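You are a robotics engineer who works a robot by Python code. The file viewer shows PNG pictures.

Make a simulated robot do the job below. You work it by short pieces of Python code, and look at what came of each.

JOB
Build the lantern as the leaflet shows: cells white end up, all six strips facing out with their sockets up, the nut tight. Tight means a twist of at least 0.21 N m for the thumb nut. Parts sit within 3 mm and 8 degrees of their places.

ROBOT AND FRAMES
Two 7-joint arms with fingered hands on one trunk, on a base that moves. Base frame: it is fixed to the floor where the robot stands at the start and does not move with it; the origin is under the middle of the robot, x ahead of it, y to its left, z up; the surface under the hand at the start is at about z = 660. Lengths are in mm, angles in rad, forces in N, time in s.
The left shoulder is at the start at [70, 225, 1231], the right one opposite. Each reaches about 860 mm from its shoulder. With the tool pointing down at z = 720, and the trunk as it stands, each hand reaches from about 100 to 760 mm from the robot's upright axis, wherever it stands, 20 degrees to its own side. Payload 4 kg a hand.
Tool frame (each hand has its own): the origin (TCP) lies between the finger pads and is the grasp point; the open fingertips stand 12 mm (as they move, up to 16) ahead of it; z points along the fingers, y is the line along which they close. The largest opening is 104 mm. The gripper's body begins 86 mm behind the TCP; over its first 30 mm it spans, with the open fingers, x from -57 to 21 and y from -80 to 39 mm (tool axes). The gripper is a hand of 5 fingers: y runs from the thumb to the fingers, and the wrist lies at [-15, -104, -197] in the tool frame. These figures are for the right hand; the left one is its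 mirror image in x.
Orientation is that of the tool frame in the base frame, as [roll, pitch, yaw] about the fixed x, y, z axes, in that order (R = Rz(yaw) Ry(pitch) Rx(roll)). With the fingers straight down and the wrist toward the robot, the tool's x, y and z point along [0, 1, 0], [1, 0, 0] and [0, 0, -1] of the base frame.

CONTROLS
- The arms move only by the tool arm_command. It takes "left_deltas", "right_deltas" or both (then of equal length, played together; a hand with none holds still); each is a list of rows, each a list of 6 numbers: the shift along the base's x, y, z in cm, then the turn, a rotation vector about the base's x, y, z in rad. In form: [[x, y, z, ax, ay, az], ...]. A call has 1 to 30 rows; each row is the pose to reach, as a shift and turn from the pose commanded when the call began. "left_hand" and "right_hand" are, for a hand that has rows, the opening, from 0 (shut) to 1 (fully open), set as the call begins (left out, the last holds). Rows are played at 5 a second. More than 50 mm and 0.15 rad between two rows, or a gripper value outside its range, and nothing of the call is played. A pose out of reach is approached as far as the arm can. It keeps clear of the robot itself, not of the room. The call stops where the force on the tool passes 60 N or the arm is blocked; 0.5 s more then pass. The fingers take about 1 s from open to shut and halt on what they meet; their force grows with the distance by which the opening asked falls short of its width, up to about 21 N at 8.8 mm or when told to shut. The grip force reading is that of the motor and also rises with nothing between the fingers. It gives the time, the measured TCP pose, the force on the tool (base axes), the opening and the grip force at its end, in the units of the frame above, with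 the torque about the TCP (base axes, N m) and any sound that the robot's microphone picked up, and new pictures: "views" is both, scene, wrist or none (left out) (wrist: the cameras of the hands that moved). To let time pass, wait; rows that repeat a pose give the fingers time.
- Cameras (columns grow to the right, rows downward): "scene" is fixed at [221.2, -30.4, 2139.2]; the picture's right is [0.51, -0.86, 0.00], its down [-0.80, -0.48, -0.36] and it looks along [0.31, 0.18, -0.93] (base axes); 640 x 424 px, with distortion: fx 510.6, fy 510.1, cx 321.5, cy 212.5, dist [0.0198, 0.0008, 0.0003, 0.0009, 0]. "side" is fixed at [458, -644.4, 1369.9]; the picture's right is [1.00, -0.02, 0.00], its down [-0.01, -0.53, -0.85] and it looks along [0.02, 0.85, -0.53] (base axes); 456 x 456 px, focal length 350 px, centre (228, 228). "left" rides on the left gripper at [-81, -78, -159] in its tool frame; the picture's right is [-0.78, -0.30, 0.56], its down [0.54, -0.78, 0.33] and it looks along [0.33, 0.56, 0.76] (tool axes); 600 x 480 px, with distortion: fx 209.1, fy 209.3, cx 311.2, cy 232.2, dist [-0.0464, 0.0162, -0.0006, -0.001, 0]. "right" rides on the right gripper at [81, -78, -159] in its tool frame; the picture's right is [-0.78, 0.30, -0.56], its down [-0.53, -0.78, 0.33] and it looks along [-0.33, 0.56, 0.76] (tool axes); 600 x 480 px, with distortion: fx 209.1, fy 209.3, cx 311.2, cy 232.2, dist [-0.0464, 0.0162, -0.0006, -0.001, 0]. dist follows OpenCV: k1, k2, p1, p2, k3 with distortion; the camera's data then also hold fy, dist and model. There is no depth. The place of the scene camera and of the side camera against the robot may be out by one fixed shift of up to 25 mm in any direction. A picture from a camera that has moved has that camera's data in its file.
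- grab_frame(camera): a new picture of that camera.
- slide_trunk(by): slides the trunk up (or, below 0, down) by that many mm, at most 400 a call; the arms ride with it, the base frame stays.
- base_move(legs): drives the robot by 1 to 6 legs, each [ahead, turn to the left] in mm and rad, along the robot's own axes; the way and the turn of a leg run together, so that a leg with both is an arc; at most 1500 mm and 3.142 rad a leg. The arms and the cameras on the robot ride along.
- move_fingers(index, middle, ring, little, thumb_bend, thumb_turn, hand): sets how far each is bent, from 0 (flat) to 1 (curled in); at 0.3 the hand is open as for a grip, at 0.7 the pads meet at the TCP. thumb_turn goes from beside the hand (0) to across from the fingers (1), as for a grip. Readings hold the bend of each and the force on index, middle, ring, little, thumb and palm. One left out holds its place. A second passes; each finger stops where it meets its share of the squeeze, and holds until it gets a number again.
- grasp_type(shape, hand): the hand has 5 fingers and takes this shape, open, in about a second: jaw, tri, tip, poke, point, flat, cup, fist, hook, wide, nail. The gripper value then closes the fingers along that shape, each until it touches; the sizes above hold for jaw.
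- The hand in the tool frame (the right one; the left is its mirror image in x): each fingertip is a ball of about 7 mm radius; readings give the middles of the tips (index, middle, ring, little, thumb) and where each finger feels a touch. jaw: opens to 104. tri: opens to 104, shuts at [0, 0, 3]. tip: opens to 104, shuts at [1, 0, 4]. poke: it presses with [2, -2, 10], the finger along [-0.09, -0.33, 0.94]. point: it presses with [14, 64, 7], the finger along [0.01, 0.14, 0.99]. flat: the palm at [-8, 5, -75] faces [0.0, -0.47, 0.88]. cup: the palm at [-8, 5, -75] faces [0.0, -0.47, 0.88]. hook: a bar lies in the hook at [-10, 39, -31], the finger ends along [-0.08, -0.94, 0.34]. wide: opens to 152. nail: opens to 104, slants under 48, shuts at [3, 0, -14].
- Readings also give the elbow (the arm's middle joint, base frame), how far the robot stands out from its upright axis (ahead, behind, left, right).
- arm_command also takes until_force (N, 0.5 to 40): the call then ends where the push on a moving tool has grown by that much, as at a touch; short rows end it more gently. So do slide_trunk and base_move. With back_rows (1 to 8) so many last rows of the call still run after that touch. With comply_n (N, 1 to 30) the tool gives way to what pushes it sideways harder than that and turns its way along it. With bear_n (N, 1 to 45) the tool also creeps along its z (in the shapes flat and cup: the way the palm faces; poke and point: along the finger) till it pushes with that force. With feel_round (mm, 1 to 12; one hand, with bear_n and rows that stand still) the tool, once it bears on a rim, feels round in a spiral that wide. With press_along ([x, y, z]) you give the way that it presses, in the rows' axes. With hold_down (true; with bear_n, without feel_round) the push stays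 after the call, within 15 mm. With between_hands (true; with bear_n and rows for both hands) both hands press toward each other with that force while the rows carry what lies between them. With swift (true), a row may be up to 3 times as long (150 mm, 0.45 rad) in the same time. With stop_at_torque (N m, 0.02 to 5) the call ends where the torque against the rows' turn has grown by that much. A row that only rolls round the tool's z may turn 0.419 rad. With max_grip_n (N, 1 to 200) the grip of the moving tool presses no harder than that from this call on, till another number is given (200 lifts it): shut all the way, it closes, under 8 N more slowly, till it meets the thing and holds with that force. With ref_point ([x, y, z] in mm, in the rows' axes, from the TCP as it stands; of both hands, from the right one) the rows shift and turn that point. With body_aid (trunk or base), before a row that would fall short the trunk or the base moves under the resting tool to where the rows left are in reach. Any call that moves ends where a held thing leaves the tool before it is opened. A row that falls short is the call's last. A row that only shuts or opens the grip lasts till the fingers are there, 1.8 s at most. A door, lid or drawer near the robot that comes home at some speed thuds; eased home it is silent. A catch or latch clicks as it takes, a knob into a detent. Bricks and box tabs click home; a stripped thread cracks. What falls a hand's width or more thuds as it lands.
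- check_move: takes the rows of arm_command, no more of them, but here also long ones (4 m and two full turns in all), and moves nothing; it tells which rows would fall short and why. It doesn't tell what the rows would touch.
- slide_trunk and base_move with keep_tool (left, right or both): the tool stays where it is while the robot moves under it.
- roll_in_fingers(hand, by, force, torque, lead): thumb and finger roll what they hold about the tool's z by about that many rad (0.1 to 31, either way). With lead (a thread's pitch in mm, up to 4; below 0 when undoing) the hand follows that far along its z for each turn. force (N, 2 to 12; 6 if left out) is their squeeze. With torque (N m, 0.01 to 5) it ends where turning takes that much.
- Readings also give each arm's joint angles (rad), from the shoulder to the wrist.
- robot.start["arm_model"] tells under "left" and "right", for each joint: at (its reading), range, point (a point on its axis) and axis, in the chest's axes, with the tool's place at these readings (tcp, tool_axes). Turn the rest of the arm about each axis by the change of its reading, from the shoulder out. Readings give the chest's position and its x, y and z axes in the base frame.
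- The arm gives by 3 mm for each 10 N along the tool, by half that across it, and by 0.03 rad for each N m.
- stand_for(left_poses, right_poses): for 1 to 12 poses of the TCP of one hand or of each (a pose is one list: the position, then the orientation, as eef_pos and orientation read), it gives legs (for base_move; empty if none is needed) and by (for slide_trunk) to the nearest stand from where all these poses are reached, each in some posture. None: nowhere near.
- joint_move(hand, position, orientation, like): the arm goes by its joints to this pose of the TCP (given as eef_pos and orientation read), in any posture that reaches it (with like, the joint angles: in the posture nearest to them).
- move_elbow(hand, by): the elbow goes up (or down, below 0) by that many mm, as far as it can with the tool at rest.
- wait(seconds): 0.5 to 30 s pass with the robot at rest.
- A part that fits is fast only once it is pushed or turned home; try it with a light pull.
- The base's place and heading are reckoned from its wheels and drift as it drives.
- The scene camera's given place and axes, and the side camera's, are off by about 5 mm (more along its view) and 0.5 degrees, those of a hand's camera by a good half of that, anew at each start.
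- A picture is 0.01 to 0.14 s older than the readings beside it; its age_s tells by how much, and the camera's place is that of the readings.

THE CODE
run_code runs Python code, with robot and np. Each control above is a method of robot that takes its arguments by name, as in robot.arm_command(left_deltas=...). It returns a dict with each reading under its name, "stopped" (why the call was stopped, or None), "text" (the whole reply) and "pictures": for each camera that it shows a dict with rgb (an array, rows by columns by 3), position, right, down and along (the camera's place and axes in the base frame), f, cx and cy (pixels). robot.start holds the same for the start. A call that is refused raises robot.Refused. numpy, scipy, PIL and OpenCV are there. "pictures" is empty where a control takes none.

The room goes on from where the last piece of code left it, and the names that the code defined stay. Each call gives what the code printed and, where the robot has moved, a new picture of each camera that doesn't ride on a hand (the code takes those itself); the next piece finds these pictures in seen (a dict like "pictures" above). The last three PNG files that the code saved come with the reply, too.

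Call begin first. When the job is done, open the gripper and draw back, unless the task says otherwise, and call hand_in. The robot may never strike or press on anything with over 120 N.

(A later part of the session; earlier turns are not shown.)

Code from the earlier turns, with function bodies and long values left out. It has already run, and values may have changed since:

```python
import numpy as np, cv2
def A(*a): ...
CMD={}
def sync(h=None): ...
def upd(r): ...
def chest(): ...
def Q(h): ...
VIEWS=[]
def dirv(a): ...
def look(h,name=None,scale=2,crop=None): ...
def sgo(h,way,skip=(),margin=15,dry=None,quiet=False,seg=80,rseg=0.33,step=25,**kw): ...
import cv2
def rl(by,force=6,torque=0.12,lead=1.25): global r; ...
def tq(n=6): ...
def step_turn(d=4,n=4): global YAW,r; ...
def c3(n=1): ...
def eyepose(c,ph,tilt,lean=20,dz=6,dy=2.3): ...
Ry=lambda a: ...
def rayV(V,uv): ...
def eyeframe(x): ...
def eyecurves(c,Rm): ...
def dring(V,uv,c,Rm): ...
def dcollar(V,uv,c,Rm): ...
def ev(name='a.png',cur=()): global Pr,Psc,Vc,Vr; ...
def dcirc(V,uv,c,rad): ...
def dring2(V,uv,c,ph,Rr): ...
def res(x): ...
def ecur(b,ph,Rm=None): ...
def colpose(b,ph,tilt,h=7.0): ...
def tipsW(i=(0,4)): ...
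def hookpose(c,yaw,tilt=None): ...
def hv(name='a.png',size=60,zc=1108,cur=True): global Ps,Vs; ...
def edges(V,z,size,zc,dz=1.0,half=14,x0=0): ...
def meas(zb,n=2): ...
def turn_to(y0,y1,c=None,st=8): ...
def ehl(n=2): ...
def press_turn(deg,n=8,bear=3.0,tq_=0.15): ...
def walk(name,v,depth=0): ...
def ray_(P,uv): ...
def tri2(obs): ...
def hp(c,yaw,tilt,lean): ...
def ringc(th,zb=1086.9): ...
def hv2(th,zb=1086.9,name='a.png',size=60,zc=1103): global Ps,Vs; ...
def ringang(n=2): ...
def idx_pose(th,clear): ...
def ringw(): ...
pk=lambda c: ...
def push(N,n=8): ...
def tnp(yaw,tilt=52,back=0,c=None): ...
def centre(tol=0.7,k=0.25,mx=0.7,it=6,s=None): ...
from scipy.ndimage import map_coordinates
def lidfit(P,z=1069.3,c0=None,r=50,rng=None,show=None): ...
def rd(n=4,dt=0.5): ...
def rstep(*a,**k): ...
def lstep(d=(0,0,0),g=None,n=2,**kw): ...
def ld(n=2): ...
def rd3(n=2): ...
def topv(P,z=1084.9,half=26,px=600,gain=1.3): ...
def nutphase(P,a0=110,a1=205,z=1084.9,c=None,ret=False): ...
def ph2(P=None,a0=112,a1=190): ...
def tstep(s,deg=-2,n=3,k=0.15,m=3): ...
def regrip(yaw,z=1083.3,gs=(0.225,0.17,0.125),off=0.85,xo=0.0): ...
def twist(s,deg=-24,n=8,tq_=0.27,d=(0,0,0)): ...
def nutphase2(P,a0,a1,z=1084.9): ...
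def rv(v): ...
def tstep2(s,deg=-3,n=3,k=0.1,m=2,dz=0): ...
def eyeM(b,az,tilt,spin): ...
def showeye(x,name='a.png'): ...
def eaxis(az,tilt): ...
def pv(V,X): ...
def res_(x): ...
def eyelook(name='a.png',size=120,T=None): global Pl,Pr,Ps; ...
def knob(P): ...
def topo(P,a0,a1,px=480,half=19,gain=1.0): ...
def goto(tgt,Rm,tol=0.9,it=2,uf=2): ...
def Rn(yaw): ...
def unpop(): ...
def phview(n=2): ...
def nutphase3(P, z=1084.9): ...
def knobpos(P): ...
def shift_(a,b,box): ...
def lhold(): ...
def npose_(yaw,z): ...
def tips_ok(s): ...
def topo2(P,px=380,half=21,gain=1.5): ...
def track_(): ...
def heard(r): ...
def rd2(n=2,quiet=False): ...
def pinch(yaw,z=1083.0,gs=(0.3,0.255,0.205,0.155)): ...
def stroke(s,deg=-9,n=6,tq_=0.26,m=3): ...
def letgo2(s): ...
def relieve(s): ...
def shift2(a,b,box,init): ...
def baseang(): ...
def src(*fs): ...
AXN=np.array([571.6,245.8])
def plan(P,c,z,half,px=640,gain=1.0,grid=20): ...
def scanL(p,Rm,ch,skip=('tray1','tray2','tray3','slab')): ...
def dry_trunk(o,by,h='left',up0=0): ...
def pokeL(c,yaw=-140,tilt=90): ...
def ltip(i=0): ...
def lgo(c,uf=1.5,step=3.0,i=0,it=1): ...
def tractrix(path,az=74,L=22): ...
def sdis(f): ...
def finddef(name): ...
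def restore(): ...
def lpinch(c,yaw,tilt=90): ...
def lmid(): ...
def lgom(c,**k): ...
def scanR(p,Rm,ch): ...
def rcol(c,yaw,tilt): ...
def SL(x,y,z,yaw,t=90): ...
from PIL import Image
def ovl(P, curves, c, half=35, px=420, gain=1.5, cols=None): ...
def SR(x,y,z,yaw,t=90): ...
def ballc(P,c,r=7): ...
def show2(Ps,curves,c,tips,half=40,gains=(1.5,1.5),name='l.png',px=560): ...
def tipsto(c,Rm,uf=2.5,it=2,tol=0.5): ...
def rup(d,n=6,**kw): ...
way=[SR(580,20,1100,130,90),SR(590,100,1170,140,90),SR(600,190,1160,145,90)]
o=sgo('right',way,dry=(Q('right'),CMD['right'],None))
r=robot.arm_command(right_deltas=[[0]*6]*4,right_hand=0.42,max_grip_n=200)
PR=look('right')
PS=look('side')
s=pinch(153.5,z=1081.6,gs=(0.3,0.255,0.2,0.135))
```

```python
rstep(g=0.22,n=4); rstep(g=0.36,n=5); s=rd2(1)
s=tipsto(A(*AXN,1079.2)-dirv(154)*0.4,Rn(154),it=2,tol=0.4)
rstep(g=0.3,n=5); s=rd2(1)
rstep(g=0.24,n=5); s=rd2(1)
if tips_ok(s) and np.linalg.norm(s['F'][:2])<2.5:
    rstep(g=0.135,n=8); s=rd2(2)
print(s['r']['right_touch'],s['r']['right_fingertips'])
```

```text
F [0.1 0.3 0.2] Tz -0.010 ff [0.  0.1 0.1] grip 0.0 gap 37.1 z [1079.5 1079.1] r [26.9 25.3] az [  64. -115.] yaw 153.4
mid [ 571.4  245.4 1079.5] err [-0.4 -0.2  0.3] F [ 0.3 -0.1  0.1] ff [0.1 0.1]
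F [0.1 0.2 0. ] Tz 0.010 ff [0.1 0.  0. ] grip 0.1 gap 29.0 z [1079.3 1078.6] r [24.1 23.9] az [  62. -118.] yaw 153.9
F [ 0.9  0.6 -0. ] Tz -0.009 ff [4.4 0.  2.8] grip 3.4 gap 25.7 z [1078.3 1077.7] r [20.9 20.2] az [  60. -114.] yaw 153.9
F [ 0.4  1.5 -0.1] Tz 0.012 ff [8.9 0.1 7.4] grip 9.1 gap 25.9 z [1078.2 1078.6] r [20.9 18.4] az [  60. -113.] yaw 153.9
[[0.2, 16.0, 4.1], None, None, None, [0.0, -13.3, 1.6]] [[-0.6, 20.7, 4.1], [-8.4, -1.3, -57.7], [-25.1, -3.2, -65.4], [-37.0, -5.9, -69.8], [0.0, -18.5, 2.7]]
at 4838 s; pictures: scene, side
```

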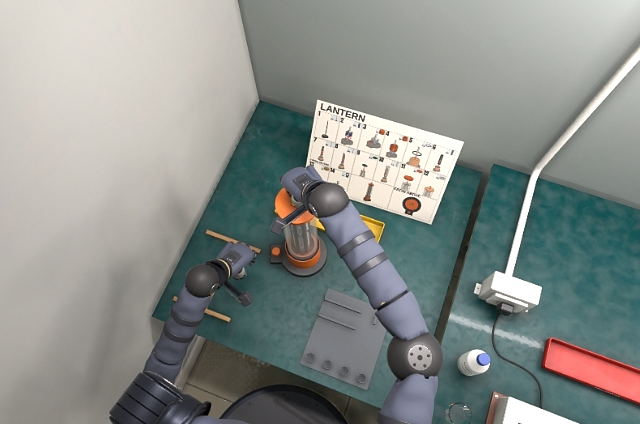

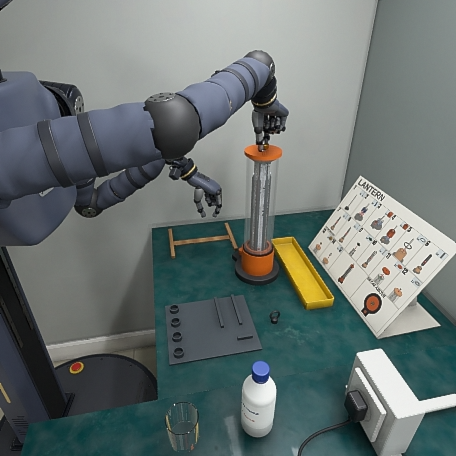

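```python
f=s['F']; d=np.clip(f[:2]*0.3,-0.6,0.6); rstep((d[0],d[1],0)); s=rd2(1)
for g in (0.09,0.045,0.0):
    rstep(g=g,n=6); s=rd2(1)
    if np.linalg.norm(s['F'][:2])>1.2:
        d=np.clip(s['F'][:2]*0.3,-0.7,0.7); rstep((d[0],d[1],0)); s=rd2(1)
    if not tips_ok(s) or s['ff'][[0,4]].min()>16: break
print(s['r']['right_touch'],s['r']['right_fingertips'])
```

```text
F [0.1 1.1 0.4] Tz 0.011 ff [8.6 0.  7.8] grip 9.4 gap 25.9 z [1078.6 1077.7] r [21.  19.1] az [  61. -116.] yaw 153.9
F [0.3 0.7 0.4] Tz 0.001 ff [8.5 0.  7.9] grip 9.8 gap 25.9 z [1078.6 1077.7] r [21.  19.1] az [  61. -116.] yaw 153.9
F [-0.3  0.3  0.9] Tz 0.010 ff [8.4 0.  7.9] grip 9.6 gap 25.9 z [1078.6 1077.7] r [21.  19.1] az [  61. -116.] yaw 153.9
F [0.1 0.4 0.6] Tz 0.010 ff [8.6 0.1 7.9] grip 9.3 gap 25.9 z [1078.6 1077.7] r [21.  19.1] az [  61. -116.] yaw 153.9
[[0.2, 15.7, 4.3], None, None, None, [-0.1, -14.4, 3.0]] [[0.1, 20.4, 3.6], [-8.4, -1.3, -57.7], [-25.1, -3.2, -65.4], [-37.0, -5.9, -69.8], [0.9, -19.7, 3.5]]
at 4845 s; pictures: scene, side
```

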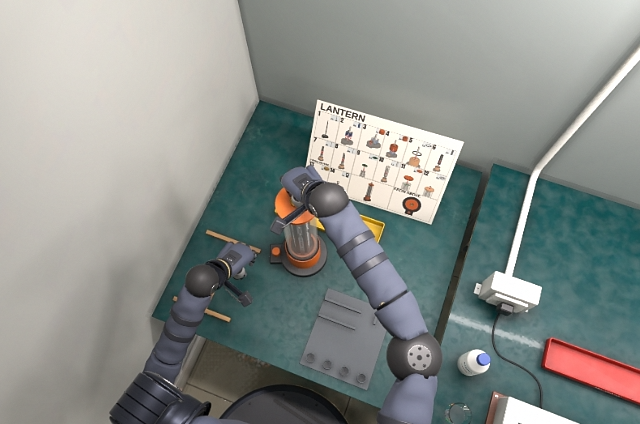

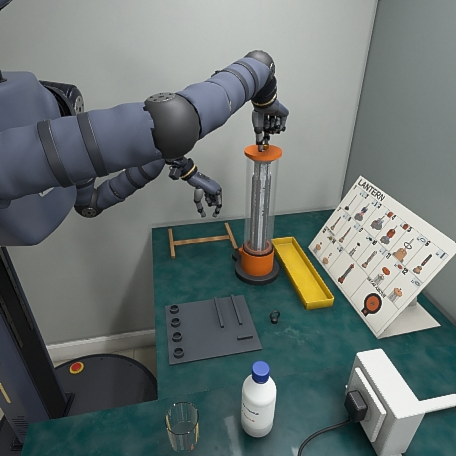

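```python
rstep(g=0.22,n=5); rstep(g=0.4,n=5); s=rd2(1)
rup((0,0,35),n=6)
r=robot.grasp_type(shape='tip',hand='right'); upd(r)
r=robot.arm_command(right_deltas=[[0]*6]*6,right_hand=0.42,max_grip_n=200); upd(r)
s=goto([*AXN,1105],Rn(147),it=1)
s=pinch(147,z=1082.3,gs=(0.3,0.255,0.2,0.135))
print(s['r']['right_touch'],s['r']['right_fingertips'])
```

```text
F [-0.3  0.1  0.2] Tz -0.020 ff [0. 0. 0.] grip 0.0 gap 41.0 z [1077.6 1077.3] r [27.7 28.1] az [  62. -115.] yaw 153.9
F [-0.4 -0.1 -0. ] Tz -0.040 ff [0.1 0.  0. ] grip 0.0 gap 42.3 z [1112.2 1112.2] r [28.2 30.9] az [  63. -115.] yaw 153.9
F [ 0.3 -0.3  0.1] Tz -0.030 ff [0. 0. 0.] grip 0.0 gap 42.3 z [1102.4 1102.5] r [28.6 30.5] az [  58. -123.] yaw 147.4
F [ 0.1 -0.1 -0.1] Tz -0.030 ff [0. 0. 0.] grip 0.1 gap 42.3 z [1102.2 1102.4] r [28.9 30.2] az [  58. -123.] yaw 147.4
F [ 0.2  0.1 -0.3] Tz -0.010 ff [0.  0.1 0.1] grip 0.0 gap 42.3 z [1077.6 1077.7] r [29.6 29.6] az [  60. -126.] yaw 146.8
F [ 0.1 -0.2 -0.2] Tz -0.010 ff [0.  0.  0.1] grip 0.0 gap 42.3 z [1079.5 1079.1] r [27.8 31.3] az [  57. -123.] yaw 146.8
F [ 0.2  0.2 -0.2] Tz 0.010 ff [0.2 0.  0. ] grip 0.1 gap 31.8 z [1079.5 1078.7] r [22.1 23.8] az [  57. -123.] yaw 146.8
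F [0.6 0.8 0.3] Tz -0.020 ff [3.  0.  2.2] grip 2.1 gap 27.1 z [1079.5 1079.6] r [21.2 19.3] az [  57. -121.] yaw 146.8
F [ 0.6  0.3 -0.2] Tz -0.050 ff [11.   0.  10.2] grip 11.9 gap 25.5 z [1079.5 1078.3] r [19.2 18.3] az [  54. -124.] yaw 146.7
F [1.9 1.4 0.5] Tz 0.163 ff [20.7  0.  18. ] grip 20.5 gap 22.8 z [1080.2 1080.5] r [18.  17.7] az [  65. -112.] yaw 147.5
F [ 1.7 -0.2  0.8] Tz 0.202 ff [20.3  0.1 19.5] grip 20.7 gap 22.6 z [1080.2 1079.7] r [18.1 17.2] az [  64. -115.] yaw 147.5
[[1.3, 15.8, 4.1], None, None, None, [-0.2, -11.3, 2.9]] [[3.3, 18.7, 3.4], [-8.6, -1.8, -58.7], [-25.4, -3.8, -66.4], [-37.1, -5.2, -70.3], [-1.0, -16.3, 2.7]]
at 4870 s; pictures: scene, side
```

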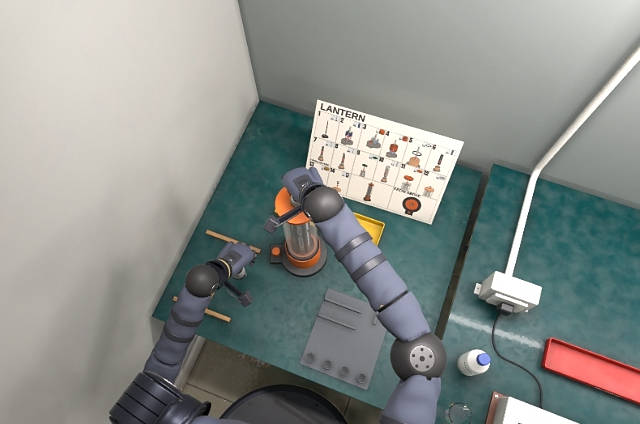

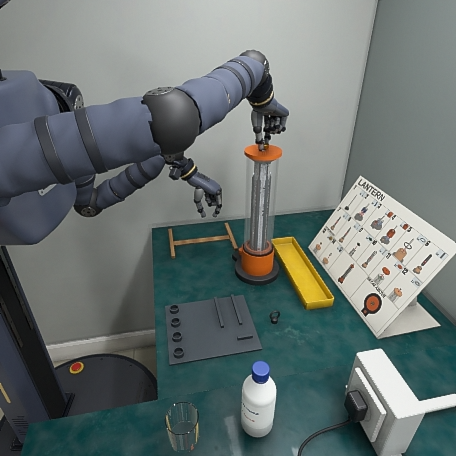

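```python
s=rd2(2); track_()
if s['ff'][[0,4]].min()>16:
    s,r=stroke(s,-2.0,n=4,tq_=0.07); track_()
    print(s['r']['right_touch'],s['r']['right_fingertips'][0],s['r']['right_fingertips'][4])
PR=look('right')
Image.fromarray(plan(PR,AXN,1084.9,35,px=600,grid=0)).save('l.png')
```

```text
F [2.3 0.1 1.1] Tz 0.208 ff [19.6  0.  18.7] grip 20.9 gap 22.7 z [1079.5 1079. ] r [18.4 17.2] az [  63. -124.] yaw 147.7
         nut [26.9, 0.11, 0.2] near side [21.8, 0.25, 0.14] base CW (7.6, array([ 7.74, -0.87]), 0.905)
  end: Tz 0.25 
F [ 0.9 -0.6  0.1] Tz 0.240 ff [19.2  0.  19.3] grip 20.5 gap 22.7 z [1079.7 1078.9] r [18.6 17.9] az [  60. -130.] yaw 145.6
         nut [21.7, 0.05, 0.3] near side [19.1, 0.15, 0.18] base CW (7.7, array([ 7.69, -0.87]), 0.9)
[[1.5, 15.4, 4.0], None, None, None, [3.4, -12.3, 2.6]] [3.3, 18.7, 3.4] [3.7, -17.6, 3.1]
at 4873 s; pictures: scene, side, l.png
```

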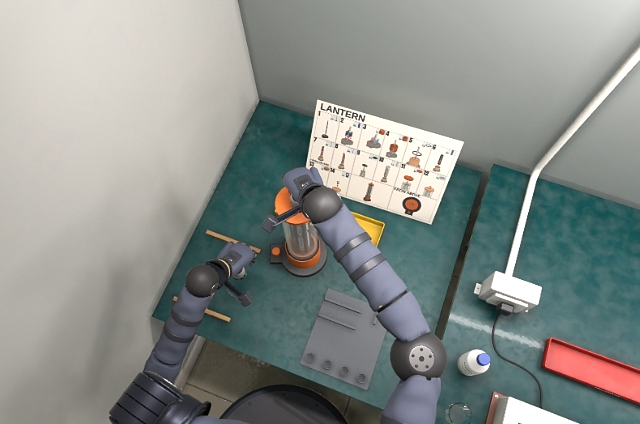

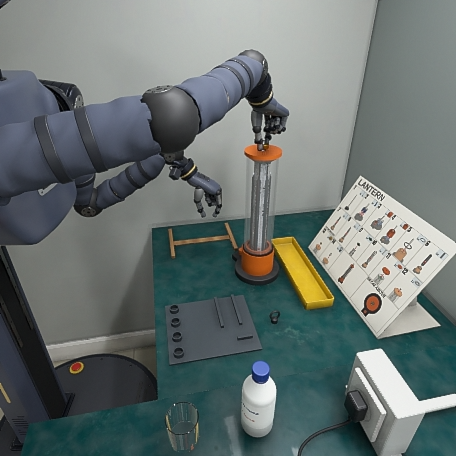

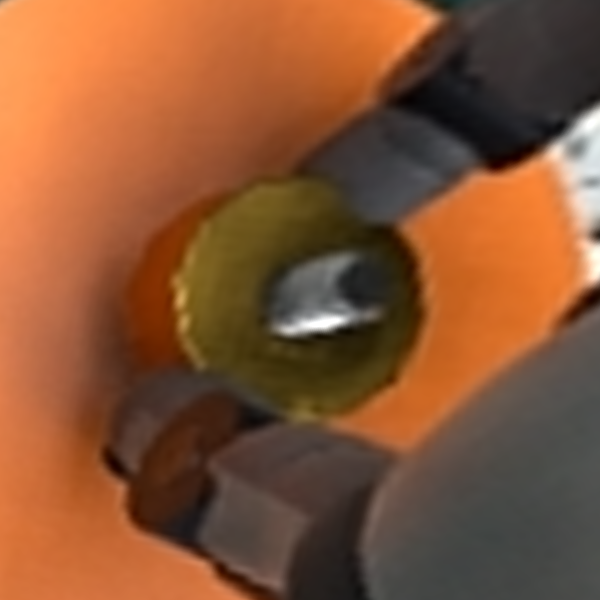

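```python
s=rd2(1)
s=letgo2(s)
rup((0,0,30),n=6)
P=phview(3); print(baseang())
print(lidfit(P,c0=AXN,rng=0.3))
Image.fromarray(plan(P,AXN,1084.9,30,px=600,grid=0)).save('l.png')
```

```text
F [ 0.6 -0.3 -0. ] Tz 0.200 ff [19.   0.1 19.2] grip 20.5 gap 22.7 z [1079.7 1078.9] r [18.5 17.9] az [  60. -130.] yaw 145.6
F [ 1.8 -0.4  0. ] Tz -0.038 ff [19.1  0.  18. ] grip 21.5 gap 24.4 z [1079.7 1079.5] r [18.9 18.2] az [  63. -123.] yaw 147.1
F [-0.3  0.6  0.2] Tz 0.210 ff [17.8  0.1 17.6] grip 19.1 gap 21.9 z [1079.7 1079.5] r [18.  17.9] az [  55. -129.] yaw 147.7
F [-0.1 -0.3  0. ] Tz 0.019 ff [0. 0. 0.] grip 0.0 gap 42.2 z [1080.5 1080.6] r [28.5 28.3] az [  53. -118.] yaw 147.3
R t=4883 p [570.7, 245.8, 1126.0] F [0.3, 0.6, 0.8] T [0.0, -0.01, -0.02] gap 42.2 grip 0.1 ff [0.0, 0.0, 0.0, 0.0, 0.1, 0.1]  
phase [[np.float64(571.5), np.float64(246.4), np.float64(20.1), np.float64(0.13), np.float64(0.09)], [np.float64(571.5), np.float64(246.4), np.float64(19.8), np.float64(0.12), np.float64(0.08)], [np.float64(571.5), np.float64(246.4), np.float64(19.7), np.float64(0.1), np.float64(0.09)]]
(7.7, array([ 7.25, -1.12]), 0.892)
(array([571.663, 246.128]), 33, np.float64(0.44650019509908656))
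at 4883 s; pictures: scene, side, l.png
```

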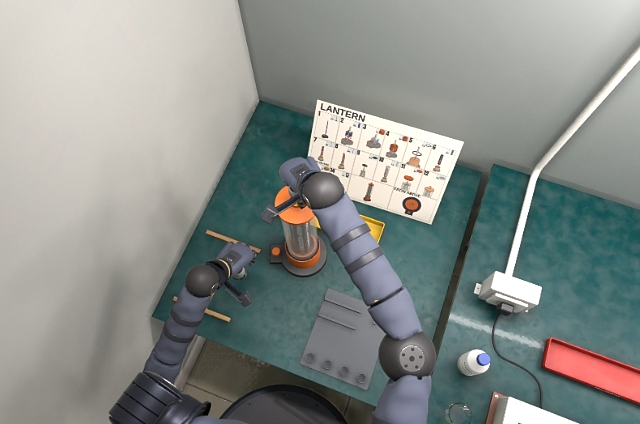

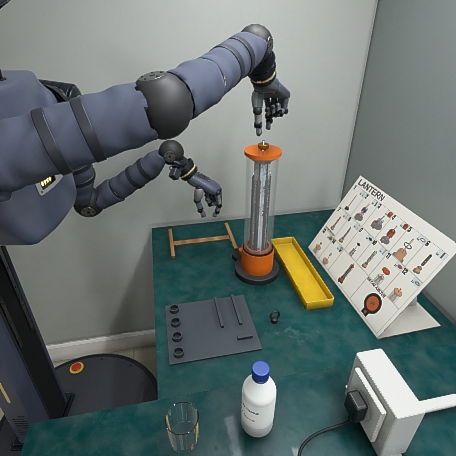

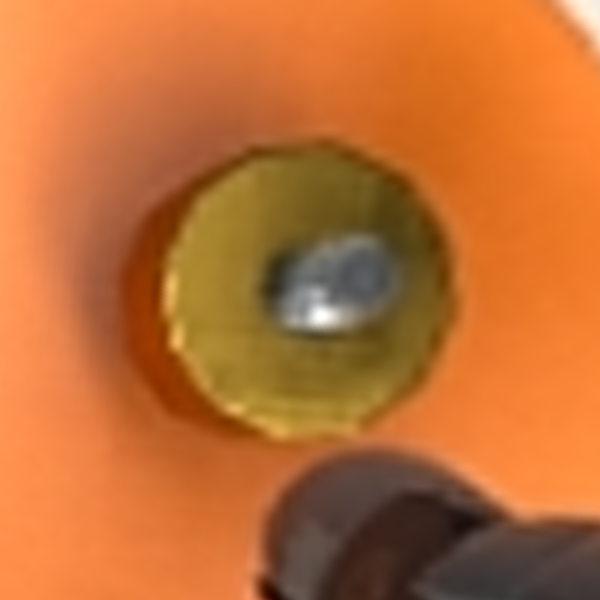

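```python
cand=[V for V in VIEWS[-30:] if V.get('h')=='right' and 'tcp' in V and abs(V['tcp'][0][2]-1125)<4 and np.linalg.norm(V['tcp'][0][:2]-AXN)<5]
print([(V['id'],V['tcp'][0].round(1)) for V in cand])
def ntop(Vs,c):
    return np.mean([plan(V,c,1084.9,17,px=340,grid=0).astype(float) for V in Vs],0)
Ia=ntop(cand[-6:-3],(571.0,245.9)); Ib=ntop(cand[-3:],(571.5,246.4))
def hp_(I):
    g=np.log(I[...,:2].sum(2)+5); return cv2.GaussianBlur(g,(0,0),4)-cv2.GaussianBlur(g,(0,0),16)
Ha,Hb=hp_(Ia),hp_(Ib)
vis=lambda H:np.dstack([(128+H*2500).clip(0,255)]*3)
Image.fromarray(np.vstack([np.hstack([Ia*1.5,Ib*1.5]),np.hstack([vis(Ha),vis(Hb)])]).clip(0,255).astype(np.uint8)).resize((1020,1020)).save('l.png')
th=np.radians(np.arange(0,360,1.0)); rr=np.arange(6.5,12.6,0.5)
pol=lambda H:np.array([map_coordinates(H,[169.5-r_*np.sin(th)*10,169.5+r_*np.cos(th)*10],order=1) for r_ in rr])
pa,pb=pol(Ha),pol(Hb); msk=np.ones_like(pa); msk[:,(np.degrees(th)<65)|(np.degrees(th)>340)]=0
for d in range(-48,49,4):
    m_=msk*np.roll(msk,d,1); a_=np.roll(pa,d,1); a_=(a_-a_.mean(1,keepdims=True))*m_; b_=(pb-pb.mean(1,keepdims=True))*m_
    print(d,round((a_*b_).sum()/np.sqrt((a_**2).sum()*(b_**2).sum()),2),end=' | ')
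```

```text
[(1530, array([ 573.2,  245.9, 1125.1])), (1531, array([ 573.2,  245.9, 1125.1])), (1532, array([ 573.2,  245.9, 1125.1])), (1541, array([ 570.7,  245.8, 1126. ])), (1542, array([ 570.7,  245.8, 1126. ])), (1543, array([ 570.7,  245.8, 1126. ]))]
-48 0.2 | -44 0.2 | -40 0.22 | -36 0.27 | -32 0.34 | -28 0.42 | -24 0.49 | -20 0.52 | -16 0.53 | -12 0.56 | -8 0.61 | -4 0.66 | 0 0.69 | 4 0.68 | 8 0.64 | 12 0.57 | 16 0.48 | 20 0.36 | 24 0.25 | 28 0.18 | 32 0.16 | 36 0.2 | 40 0.23 | 44 0.24 | 48 0.23 |
at 4883 s; pictures: l.png
```

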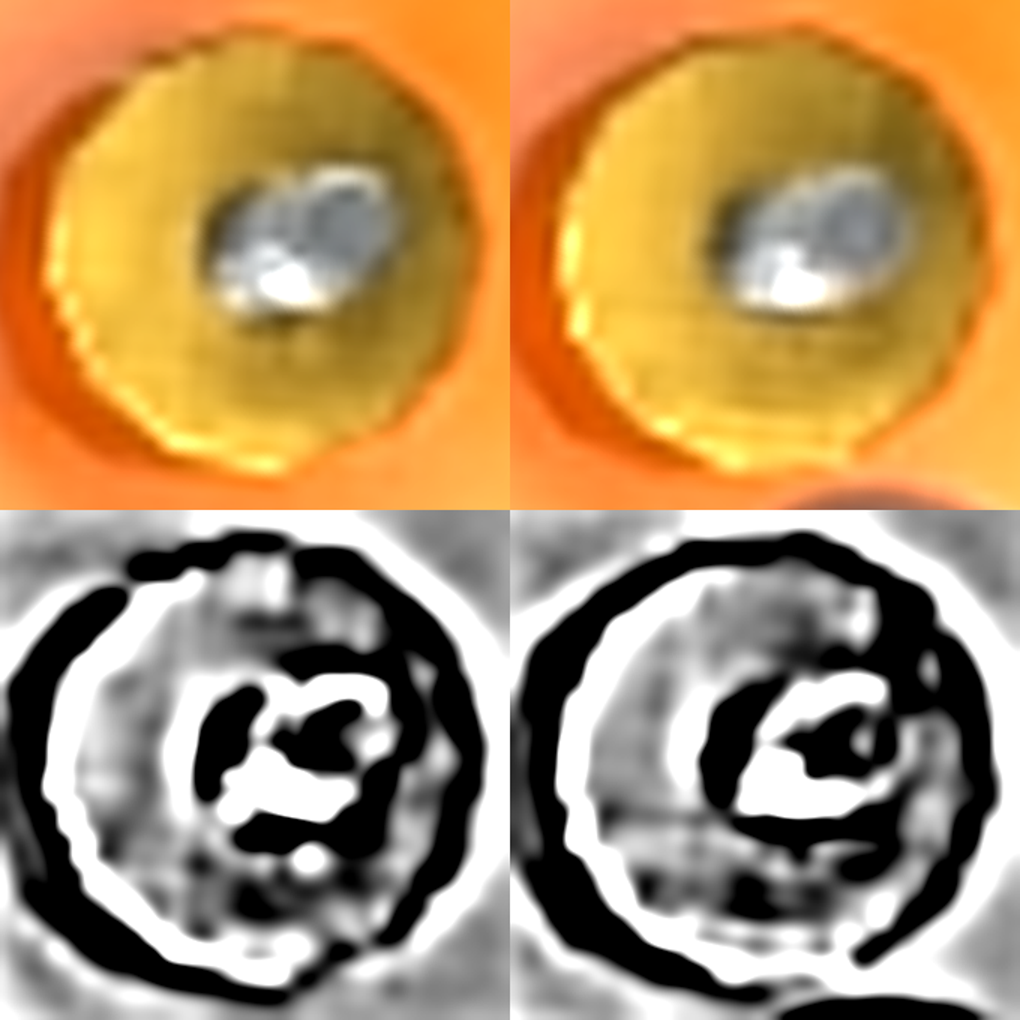

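```python
AXN[:]=[571.5,246.1]
r=robot.grasp_type(shape='tip',hand='right'); upd(r)
r=robot.arm_command(right_deltas=[[0]*6]*6,right_hand=0.42,max_grip_n=200); upd(r)
s=goto([*AXN,1105],Rn(141),it=1)
s=pinch(141,z=1082.5,gs=(0.3,0.255,0.2,0.155))
s=rd2(2); track_()
print(s['r']['right_touch'],s['r']['right_fingertips'][0],s['r']['right_fingertips'][4])
```

```text
F [-0.1 -0.2 -0.1] Tz -0.040 ff [0.  0.1 0.1] grip 0.1 gap 43.1 z [1121.9 1123.3] r [28.4 30.5] az [  61. -121.] yaw 149.9
F [0.3 0.2 0. ] Tz 0.010 ff [0.1 0.1 0. ] grip 0.1 gap 43.1 z [1100.5 1100.5] r [30.1 28.9] az [  49. -127.] yaw 141.2
F [ 0.2  0.2 -0.2] Tz -0.020 ff [0. 0. 0.] grip 0.1 gap 43.1 z [1100.5 1100.5] r [30.1 28.9] az [  49. -127.] yaw 141.2
F [ 0.2 -0.4 -0.2] Tz 0.021 ff [0. 0. 0.] grip 0.1 gap 43.1 z [1080.  1079.6] r [27.8 31.2] az [  52. -131.] yaw 140.5
F [-0.2 -0.1  0.3] Tz 0.000 ff [0.  0.  0.1] grip 0.1 gap 43.1 z [1079.2 1079.4] r [29.7 29.3] az [  51. -129.] yaw 141.2
F [0.4 0.4 0.4] Tz -0.040 ff [0. 0. 0.] grip 0.0 gap 31.7 z [1080.2 1079. ] r [24.  22.6] az [  52. -126.] yaw 141.2
F [-0.4 -0.2 -0.2] Tz 0.030 ff [3.8 0.1 4.1] grip 5.5 gap 27.9 z [1079.4 1081.1] r [19.5 19.3] az [  55. -128.] yaw 141.2
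F [-0.  -0.4  0.3] Tz 0.030 ff [9.3 0.1 9.5] grip 9.6 gap 24.7 z [1079.3 1079.4] r [19.5 17.7] az [  51. -129.] yaw 141.2
F [-0.9  0.5  0.4] Tz 0.071 ff [15.1  0.  15.1] grip 14.5 gap 22.3 z [1080.  1079.5] r [18.8 17.7] az [  50. -130.] yaw 141.2
F [-0.3  0.7  0.4] Tz 0.055 ff [14.6  0.  14.3] grip 14.4 gap 22.2 z [1080.  1079.7] r [18.9 17.5] az [  50. -130.] yaw 141.2
         nut [18.7, 0.17, 0.16] near side [18.3, 0.22, 0.12] base CW (7.9, array([ 7.04, -1.03]), 0.895)
[[-1.4, 14.1, 4.7], None, None, None, [0.5, -14.4, 3.0]] [-0.6, 18.0, 3.3] [0.0, -18.4, 2.8]
at 4903 s; pictures: scene, side
```

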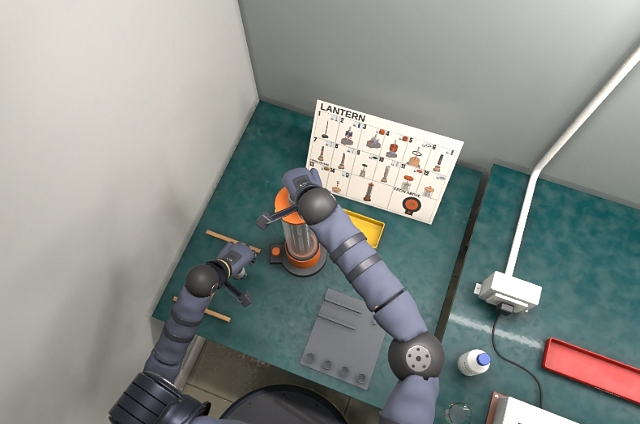

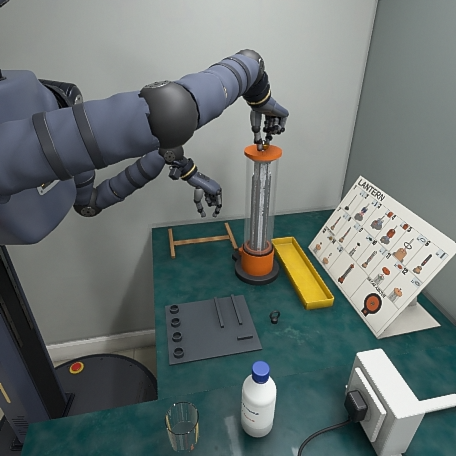

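```python
rstep(g=0.12,n=6); s=rd2(2); track_()
for k in range(4):
    if s['ff'][[0,4]].min()<15.5 or not tips_ok(s): print('weak'); break
    if s['T'][2]>0.235: break
    deg=-3.0 if s['T'][2]<0.17 else -1.5
    s,r=stroke(s,deg,n=4,tq_=float(max(0.05,0.27-s['T'][2]))); track_()
    ft=s['r']['right_fingertips']; print('   x',ft[0][0],ft[4][0])
    if max(abs(ft[0][0]),abs(ft[4][0]))>4: break
```

```text
F [-0.   0.7  0.3] Tz 0.045 ff [20.2  0.  19.8] grip 20.5 gap 22.2 z [1079.9 1079.6] r [18.9 17.5] az [  50. -130.] yaw 141.2
         nut [17.5, 0.11, 0.23] near side [17.4, 0.22, 0.1] base CW (7.8, array([ 7.08, -1.01]), 0.897)
  end: Tz 0.11 
F [-0.6  2.2  2.3] Tz 0.098 ff [21.5  0.  20.1] grip 20.5 gap 22.5 z [1079.3 1078.7] r [18.7 17.5] az [  49. -134.] yaw 138.4
         nut [16.6, 0.13, 0.13] near side [16.1, 0.16, 0.09] base CW (7.6, array([ 7.62, -0.92]), 0.904)
   x 0.2 0.6
  end: Tz 0.23 
F [0.7 1.8 1.3] Tz 0.160 ff [22.2  0.1 20.2] grip 21.0 gap 22.1 z [1079.5 1079.8] r [18.5 17.2] az [  47. -135.] yaw 135.6
         nut [16.6, 0.09, 0.15] near side [14.9, 0.14, 0.11] base CW (7.6, array([ 7.59, -0.98]), 0.902)
   x 0.2 0.0
  end: Tz 0.21 
F [ 0.8 -0.1  2.5] Tz 0.226 ff [22.2  0.  21.8] grip 20.5 gap 22.3 z [1079.4 1079.6] r [18.8 17.7] az [  42. -140.] yaw 132.5
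         nut [13.6, 0.12, 0.25] near side [14.0, 0.21, 0.13] base CW (7.6, array([ 7.68, -0.87]), 0.905)
   x 0.2 1.2
  end: Tz 0.22 
F [ 1.1 -1.   2.7] Tz 0.232 ff [21.6  0.  21.7] grip 20.6 gap 22.4 z [1079.3 1079.5] r [18.9 17.6] az [  40. -141.] yaw 131.3
         nut [13.7, 0.09, 0.21] near side [12.1, 0.24, 0.14] base CW (7.6, array([ 7.58, -0.97]), 0.892)
   x 0.2 1.2
at 4916 s; pictures: scene, side
```

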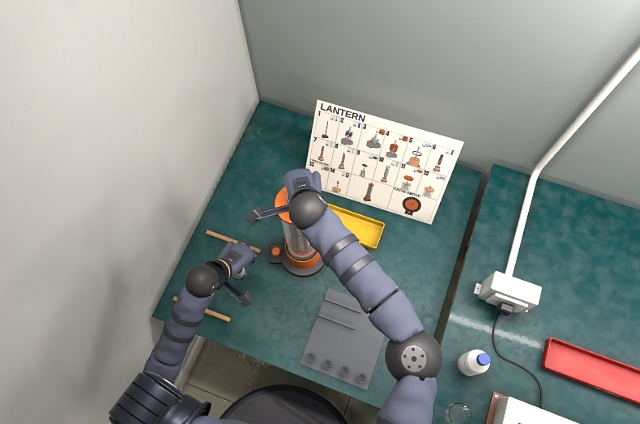

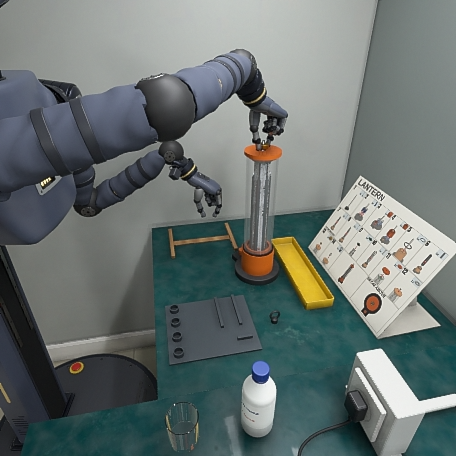

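```python
for k in range(6):
    if s['ff'][[0,4]].min()<16 or not tips_ok(s): print('weak'); break
    if s['T'][2]>0.262: break
    s,r=stroke(s,-2.0,n=4,tq_=0.08,m=4); track_()
    ft=s['r']['right_fingertips']; print('   x',ft[0][0],ft[4][0])
    if max(abs(ft[0][0]),abs(ft[4][0]))>3.2: break
```

```text
end: Tz 0.25 
F [ 1.3 -0.4  4.6] Tz 0.225 ff [22.3  0.  21.8] grip 21.1 gap 22.4 z [1079.2 1079.2] r [18.7 17.7] az [  38. -143.] yaw 129.3
         nut [11.4, 0.11, 0.26] near side [10.6, 0.22, 0.21] base CW (7.7, array([ 7.37, -0.95]), 0.894)
   x 0.2 1.2
  end: Tz 0.27 
F [ 1.  -0.1  6.2] Tz 0.236 ff [22.6  0.  21.8] grip 20.6 gap 22.4 z [1078.8 1078.8] r [19.7 16.7] az [  37. -146.] yaw 127.1
         nut [7.2, 0.1, 0.2] near side [10.0, 0.26, 0.25] base CW (7.5, array([ 7.92, -0.79]), 0.892)
   x 0.2 1.2
  end: Tz 0.26 
F [ 1.3 -0.5  4.5] Tz 0.238 ff [22.   0.  21.5] grip 21.3 gap 22.8 z [1078.9 1078.1] r [19.9 17.6] az [  34. -148.] yaw 125.2
         nut [2.0, 0.08, 0.18] near side [6.2, 0.3, 0.32] base CW (7.5, array([ 8.02, -0.81]), 0.893)
   x 0.2 1.6
  end: Tz 0.24 
F [ 1.  -0.1  4.8] Tz 0.231 ff [21.3  0.  20.4] grip 21.2 gap 22.8 z [1080.3 1078.1] r [19.2 17.6] az [  37. -151.] yaw 123.1
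         nut [3.0, 0.12, 0.16] near side [5.6, 0.29, 0.3] base CW (7.3, array([ 8.41, -0.72]), 0.889)
   x 1.5 1.6
  end: Tz 0.23 
F [ 0.1 -0.4  4.9] Tz 0.254 ff [20.9  0.  21.1] grip 20.4 gap 22.8 z [1080.3 1078.4] r [19.6 17. ] az [  35. -153.] yaw 121.4
         nut [1.3, 0.12, 0.2] near side [4.8, 0.32, 0.34] base CW (7.5, array([ 7.89, -0.87]), 0.892)
   x 1.5 1.4
  end: Tz 0.25 
F [-0.5 -1.   6.3] Tz 0.236 ff [21.  0. 22.] grip 20.9 gap 22.9 z [1080.1 1077.9] r [19.7 17.3] az [  34. -158.] yaw 119.3
         nut [2.0, 0.11, 0.21] near side [4.8, 0.32, 0.26] base CW (7.5, array([ 7.96, -0.86]), 0.884)
   x 1.5 1.9
at 4934 s; pictures: scene, side
```

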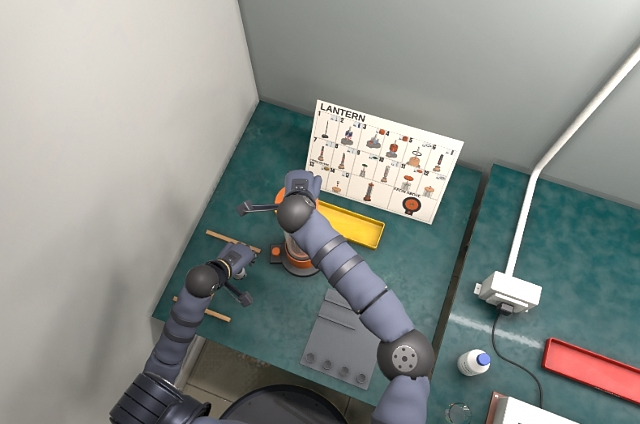

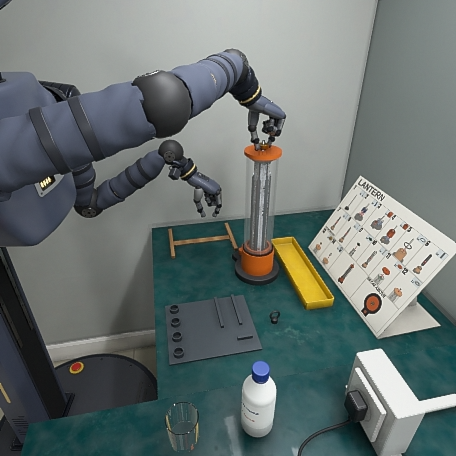

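```python
rstep((0,0,0.6),n=2); s=rd2(1)
s=letgo2(s)
rup((0,0,30),n=6)
P=phview(4); print(baseang())
print(lidfit(P,c0=AXN,rng=0.3))
Image.fromarray(plan(P,AXN,1084.9,30,px=600,grid=0)).save('l.png')
```

```text
F [0.4 0.7 4.8] Tz 0.231 ff [22.   0.  21.5] grip 20.6 gap 22.9 z [1080.2 1078.2] r [19.5 16.5] az [  34. -157.] yaw 119.3
F [-0.6 -1.4  6. ] Tz 0.178 ff [20.7  0.  21.6] grip 21.2 gap 22.9 z [1080.  1078.5] r [19.6 18.1] az [  35. -149.] yaw 121.0
F [ 1.  -0.4  4.8] Tz 0.188 ff [21.4  0.1 21.2] grip 20.9 gap 22.9 z [1080.1 1078.8] r [19.5 16.8] az [  35. -153.] yaw 121.0
F [ 0.2  0.  -0.4] Tz -0.000 ff [0.1 0.1 0. ] grip 0.1 gap 40.8 z [1078.8 1078.3] r [30.2 27.3] az [  34. -148.] yaw 121.3
R t=4946 p [572.4, 244.9, 1125.7] F [0.5, -0.4, 0.9] T [0.0, 0.01, 0.0] gap 40.8 grip 0.1 ff [0.1, 0.0, 0.0, 0.0, 0.0, 0.0]  
phase [[np.float64(571.3), np.float64(246.6), np.float64(2.8), np.float64(0.11), np.float64(0.11)], [np.float64(571.3), np.float64(246.7), np.float64(3.2), np.float64(0.12), np.float64(0.12)], [np.float64(571.3), np.float64(246.7), np.float64(3.3), np.float64(0.11), np.float64(0.1)], [np.float64(571.3), np.float64(246.7), np.float64(3.1), np.float64(0.12), np.float64(0.11)]]
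(7.9, array([ 6.95, -1.15]), 0.899)
(array([571.557, 246.479]), 31, np.float64(0.24535495569004218))
at 4946 s; pictures: scene, side, l.png
```

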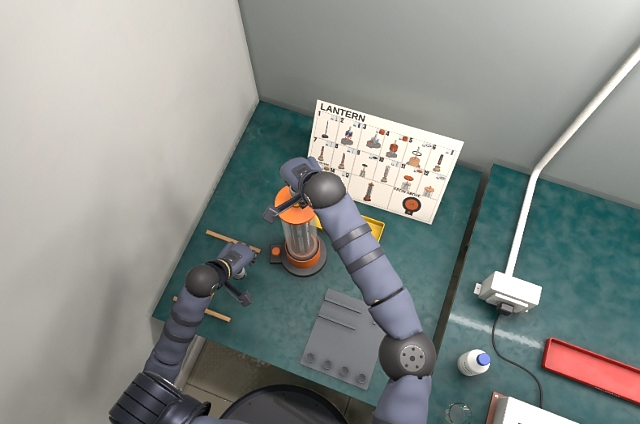

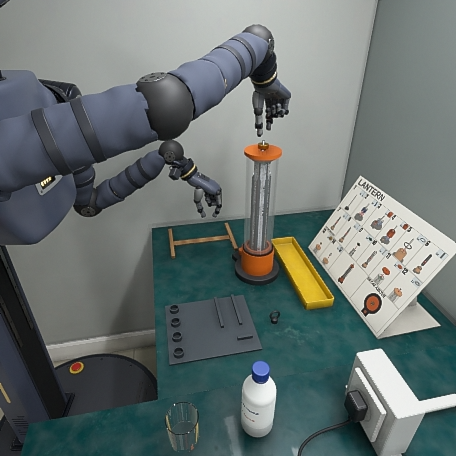

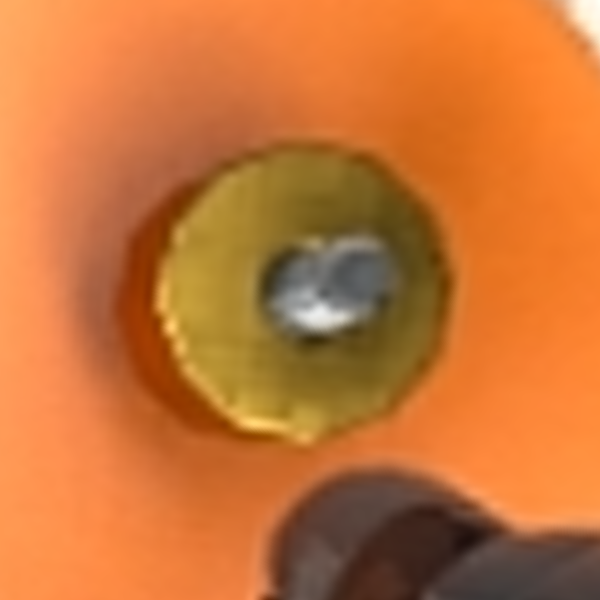

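```python
cand=[V for V in VIEWS[-60:] if V.get('h')=='right' and 'tcp' in V and abs(V['tcp'][0][2]-1125)<4 and np.linalg.norm(V['tcp'][0][:2]-AXN)<5]
print([V['id'] for V in cand])
Ic=ntop(cand[-4:],(571.3,246.7)); Hc=hp_(Ic)
def hp2(I):
    g=np.log(I[...,:2].sum(2)+5); return cv2.GaussianBlur(g,(0,0),2.5)-cv2.GaussianBlur(g,(0,0),8)
vis=lambda H:np.dstack([(128+H*4000).clip(0,255)]*3)
Image.fromarray(np.vstack([np.hstack([Ia*1.5,Ib*1.5,Ic*1.5]),np.hstack([vis(hp2(Ia)),vis(hp2(Ib)),vis(hp2(Ic))])]).clip(0,255).astype(np.uint8)).resize((1428,952)).save('l.png')
```

```text
[1530, 1531, 1532, 1541, 1542, 1543, 1569, 1570, 1571, 1572]
at 4946 s; pictures: l.png
```

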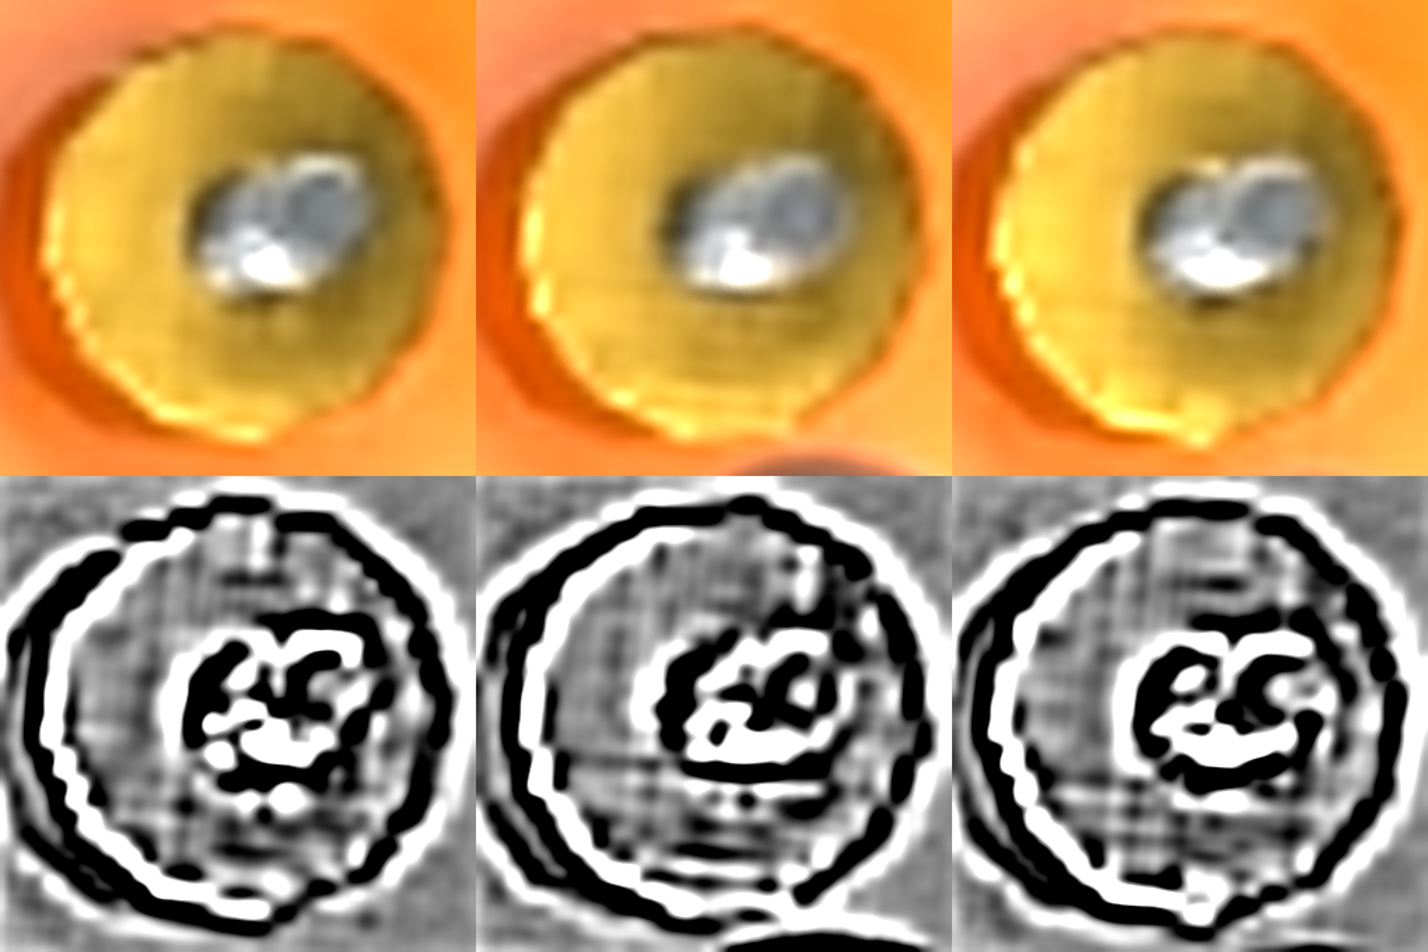

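```python
AXN[:]=[571.5,246.4]
r=robot.grasp_type(shape='tip',hand='right'); upd(r)
r=robot.arm_command(right_deltas=[[0]*6]*6,right_hand=0.42,max_grip_n=200); upd(r)
s=goto([*AXN,1105],Rn(154),it=1)
s=pinch(154,z=1082.7,gs=(0.3,0.255,0.2,0.155))
if s['ff'][[0,4]].min()>12 and tips_ok(s): rstep(g=0.12,n=6)
s=rd2(2); track_()
print(s['r']['right_touch'],s['r']['right_fingertips'][0],s['r']['right_fingertips'][4])
```

```text
F [ 0.  -0.1  0.3] Tz 0.010 ff [0.  0.1 0.1] grip 0.1 gap 42.7 z [1120.5 1121.6] r [28.2 30.6] az [  57. -117.] yaw 149.7
F [-0.   0.   0.1] Tz -0.010 ff [0.1 0.  0.1] grip 0.0 gap 42.7 z [1100.  1099.5] r [29.7 29. ] az [  65. -117.] yaw 154.1
F [ 0.3  0.5 -0.4] Tz -0.010 ff [0.  0.1 0.1] grip 0.0 gap 42.7 z [1100.1 1099.6] r [29.6 29.1] az [  65. -117.] yaw 154.1
F [-0.5  0.2  0.2] Tz -0.010 ff [0. 0. 0.] grip 0.0 gap 42.7 z [1081.1 1081. ] r [28.4 30.3] az [  63. -115.] yaw 153.9
F [-0.1  0.3 -0.3] Tz 0.020 ff [0.1 0.1 0. ] grip 0.1 gap 42.7 z [1079.  1078.5] r [29.4 29.4] az [  66. -118.] yaw 154.0
F [0.1 0.3 0.1] Tz -0.010 ff [0. 0. 0.] grip 0.1 gap 33.7 z [1079.  1078.2] r [23.2 22.7] az [  68. -117.] yaw 154.0
F [-1.2 -0.5 -0.2] Tz 0.022 ff [2.  0.1 2.8] grip 2.5 gap 29.0 z [1079.4 1078.8] r [19.9 20.6] az [  70. -120.] yaw 154.0
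F [-1.2  0.1  0.2] Tz -0.009 ff [2.1 0.  2.7] grip 3.0 gap 29.0 z [1079.2 1078.6] r [20.  20.8] az [  73. -124.] yaw 154.0
F [-0.8 -0.   0.1] Tz -0.019 ff [3.7 0.  4.8] grip 6.1 gap 26.3 z [1078.6 1078.6] r [20.6 20.1] az [  76. -127.] yaw 154.0
F [-1.6  0.2  0.1] Tz -0.018 ff [6.9 0.1 7.6] grip 9.2 gap 24.7 z [1079.6 1078.6] r [19.3 19. ] az [  75. -122.] yaw 154.0
F [-1.2 -0.4  0.2] Tz -0.028 ff [6.9 0.1 7.6] grip 8.5 gap 24.7 z [1079.5 1078.5] r [19.3 19. ] az [  75. -122.] yaw 154.0
F [-1.6 -0.2  0. ] Tz 0.018 ff [7.2 0.  7.9] grip 11.1 gap 24.9 z [1079.3 1078.5] r [19.7 19. ] az [  69. -123.] yaw 154.0
         nut [4.4, 0.12, 0.18] near side [22.6, 0.05, 0.63] base CW (7.8, array([ 7.44, -0.93]), 0.893)
[[-1.0, 15.1, 4.2], None, None, None, [-2.0, -14.4, 2.8]] [-0.4, 19.2, 3.8] [-0.1, -19.3, 3.6]
at 4966 s; pictures: scene, side
```

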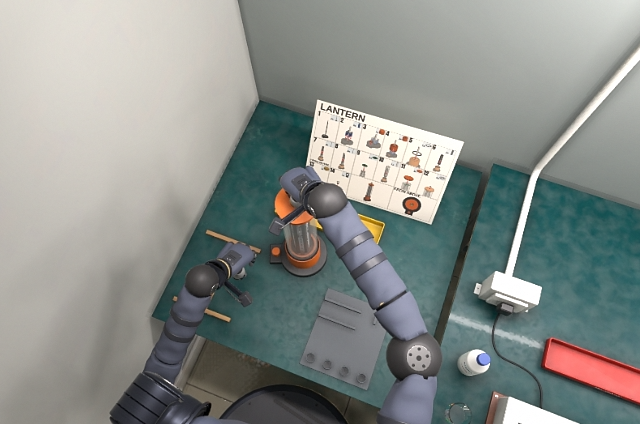

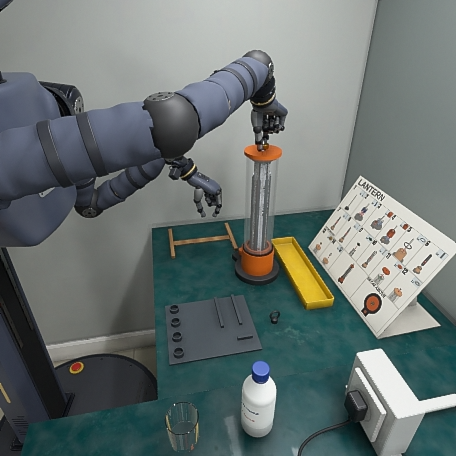

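```python
rstep(g=0.24,n=5); rstep(g=0.4,n=5)
rup((0,0,30),n=6)
r=robot.grasp_type(shape='tip',hand='right'); upd(r)
r=robot.arm_command(right_deltas=[[0]*6]*6,right_hand=0.36,max_grip_n=200); upd(r)
s=goto([*AXN,1105],Rn(153),it=1)
s=goto([*AXN,1082.8],Rn(153),it=1)
rstep(g=0.3,n=5)
def centre_open(yaw,z=1079.5,it=3,off=0.0):
    for k in range(it):
        s=rd2(1,quiet=True); e=A(*AXN,z)+dirv(yaw)*off-s['tips'].mean(0)
        print('  err',e.round(1))
        if np.linalg.norm(e[:2])<0.45 and abs(e[2])<0.7: break
        rstep(e*0.7,n=3)
    return s
s=centre_open(153,off=-0.3)
for g in (0.255,0.2,0.155):
    rstep(g=g,n=6); s=rd2(1); print('    ',s['r']['right_touch'][0],s['r']['right_touch'][4])
    if not tips_ok(s): break
if s['ff'][[0,4]].min()>12 and tips_ok(s): rstep(g=0.12,n=6)
s=rd2(2); track_()
print(s['r']['right_touch'],s['r']['right_fingertips'][0],s['r']['right_fingertips'][4])
```

```text
F [-0.3 -0.2 -0.1] Tz 0.011 ff [0. 0. 0.] grip 0.0 gap 36.7 z [1108.7 1108.1] r [27.6 26.3] az [  70. -122.] yaw 154.0
F [-0.3 -0.2 -0. ] Tz 0.030 ff [0.1 0.  0. ] grip 0.0 gap 36.7 z [1101.5 1100.9] r [25.4 28.3] az [  65. -118.] yaw 153.3
F [ 0.   0.3 -0.1] Tz -0.020 ff [0.  0.1 0.1] grip 0.0 gap 36.7 z [1101.4 1100.8] r [25.6 28.2] az [  65. -118.] yaw 153.3
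F [-0.1  0.3  0.1] Tz 0.010 ff [0.  0.1 0. ] grip 0.1 gap 36.7 z [1080.7 1080.1] r [27.  26.9] az [  60. -113.] yaw 153.3
  err [-1.2  0.6 -0.4]
  err [-0.7 -0.3 -0.6]
  err [-1.1  0.6  2.1]
F [0.1 0.7 0.4] Tz -0.021 ff [3.  0.  2.2] grip 2.7 gap 25.3 z [1080.9 1080.2] r [21.  21.3] az [  65. -123.] yaw 153.2
     [-1.9, 15.8, 4.6] [-3.1, -13.9, 3.1]
F [-0.6  0.6  0.2] Tz 0.019 ff [4.6 0.  4.5] grip 4.8 gap 26.5 z [1080.3 1080.1] r [19.3 21.4] az [  68. -122.] yaw 153.2
     [-0.5, 16.3, 4.4] [-2.1, -14.5, 3.2]
F [-1.2  1.1  0.3] Tz 0.018 ff [7.8 0.  7.1] grip 7.0 gap 23.8 z [1080.5 1080.4] r [18.4 20.1] az [  67. -123.] yaw 153.2
     [-1.7, 15.0, 4.0] [-2.1, -14.0, 3.4]
F [-1.2  1.3 -0.3] Tz 0.023 ff [7.8 0.1 7. ] grip 8.3 gap 23.8 z [1080.5 1080.4] r [18.4 20.1] az [  67. -123.] yaw 153.2
         nut [1.2, 0.17, 0.37] near side [28.3, 0.3, 0.5] base CW (7.8, array([ 7.45, -0.9 ]), 0.899)
[[-1.0, 14.6, 3.8], None, None, None, [-2.0, -13.5, 2.4]] [0.0, 18.9, 4.1] [0.9, -19.4, 3.2]
at 4992 s; pictures: scene, side
```

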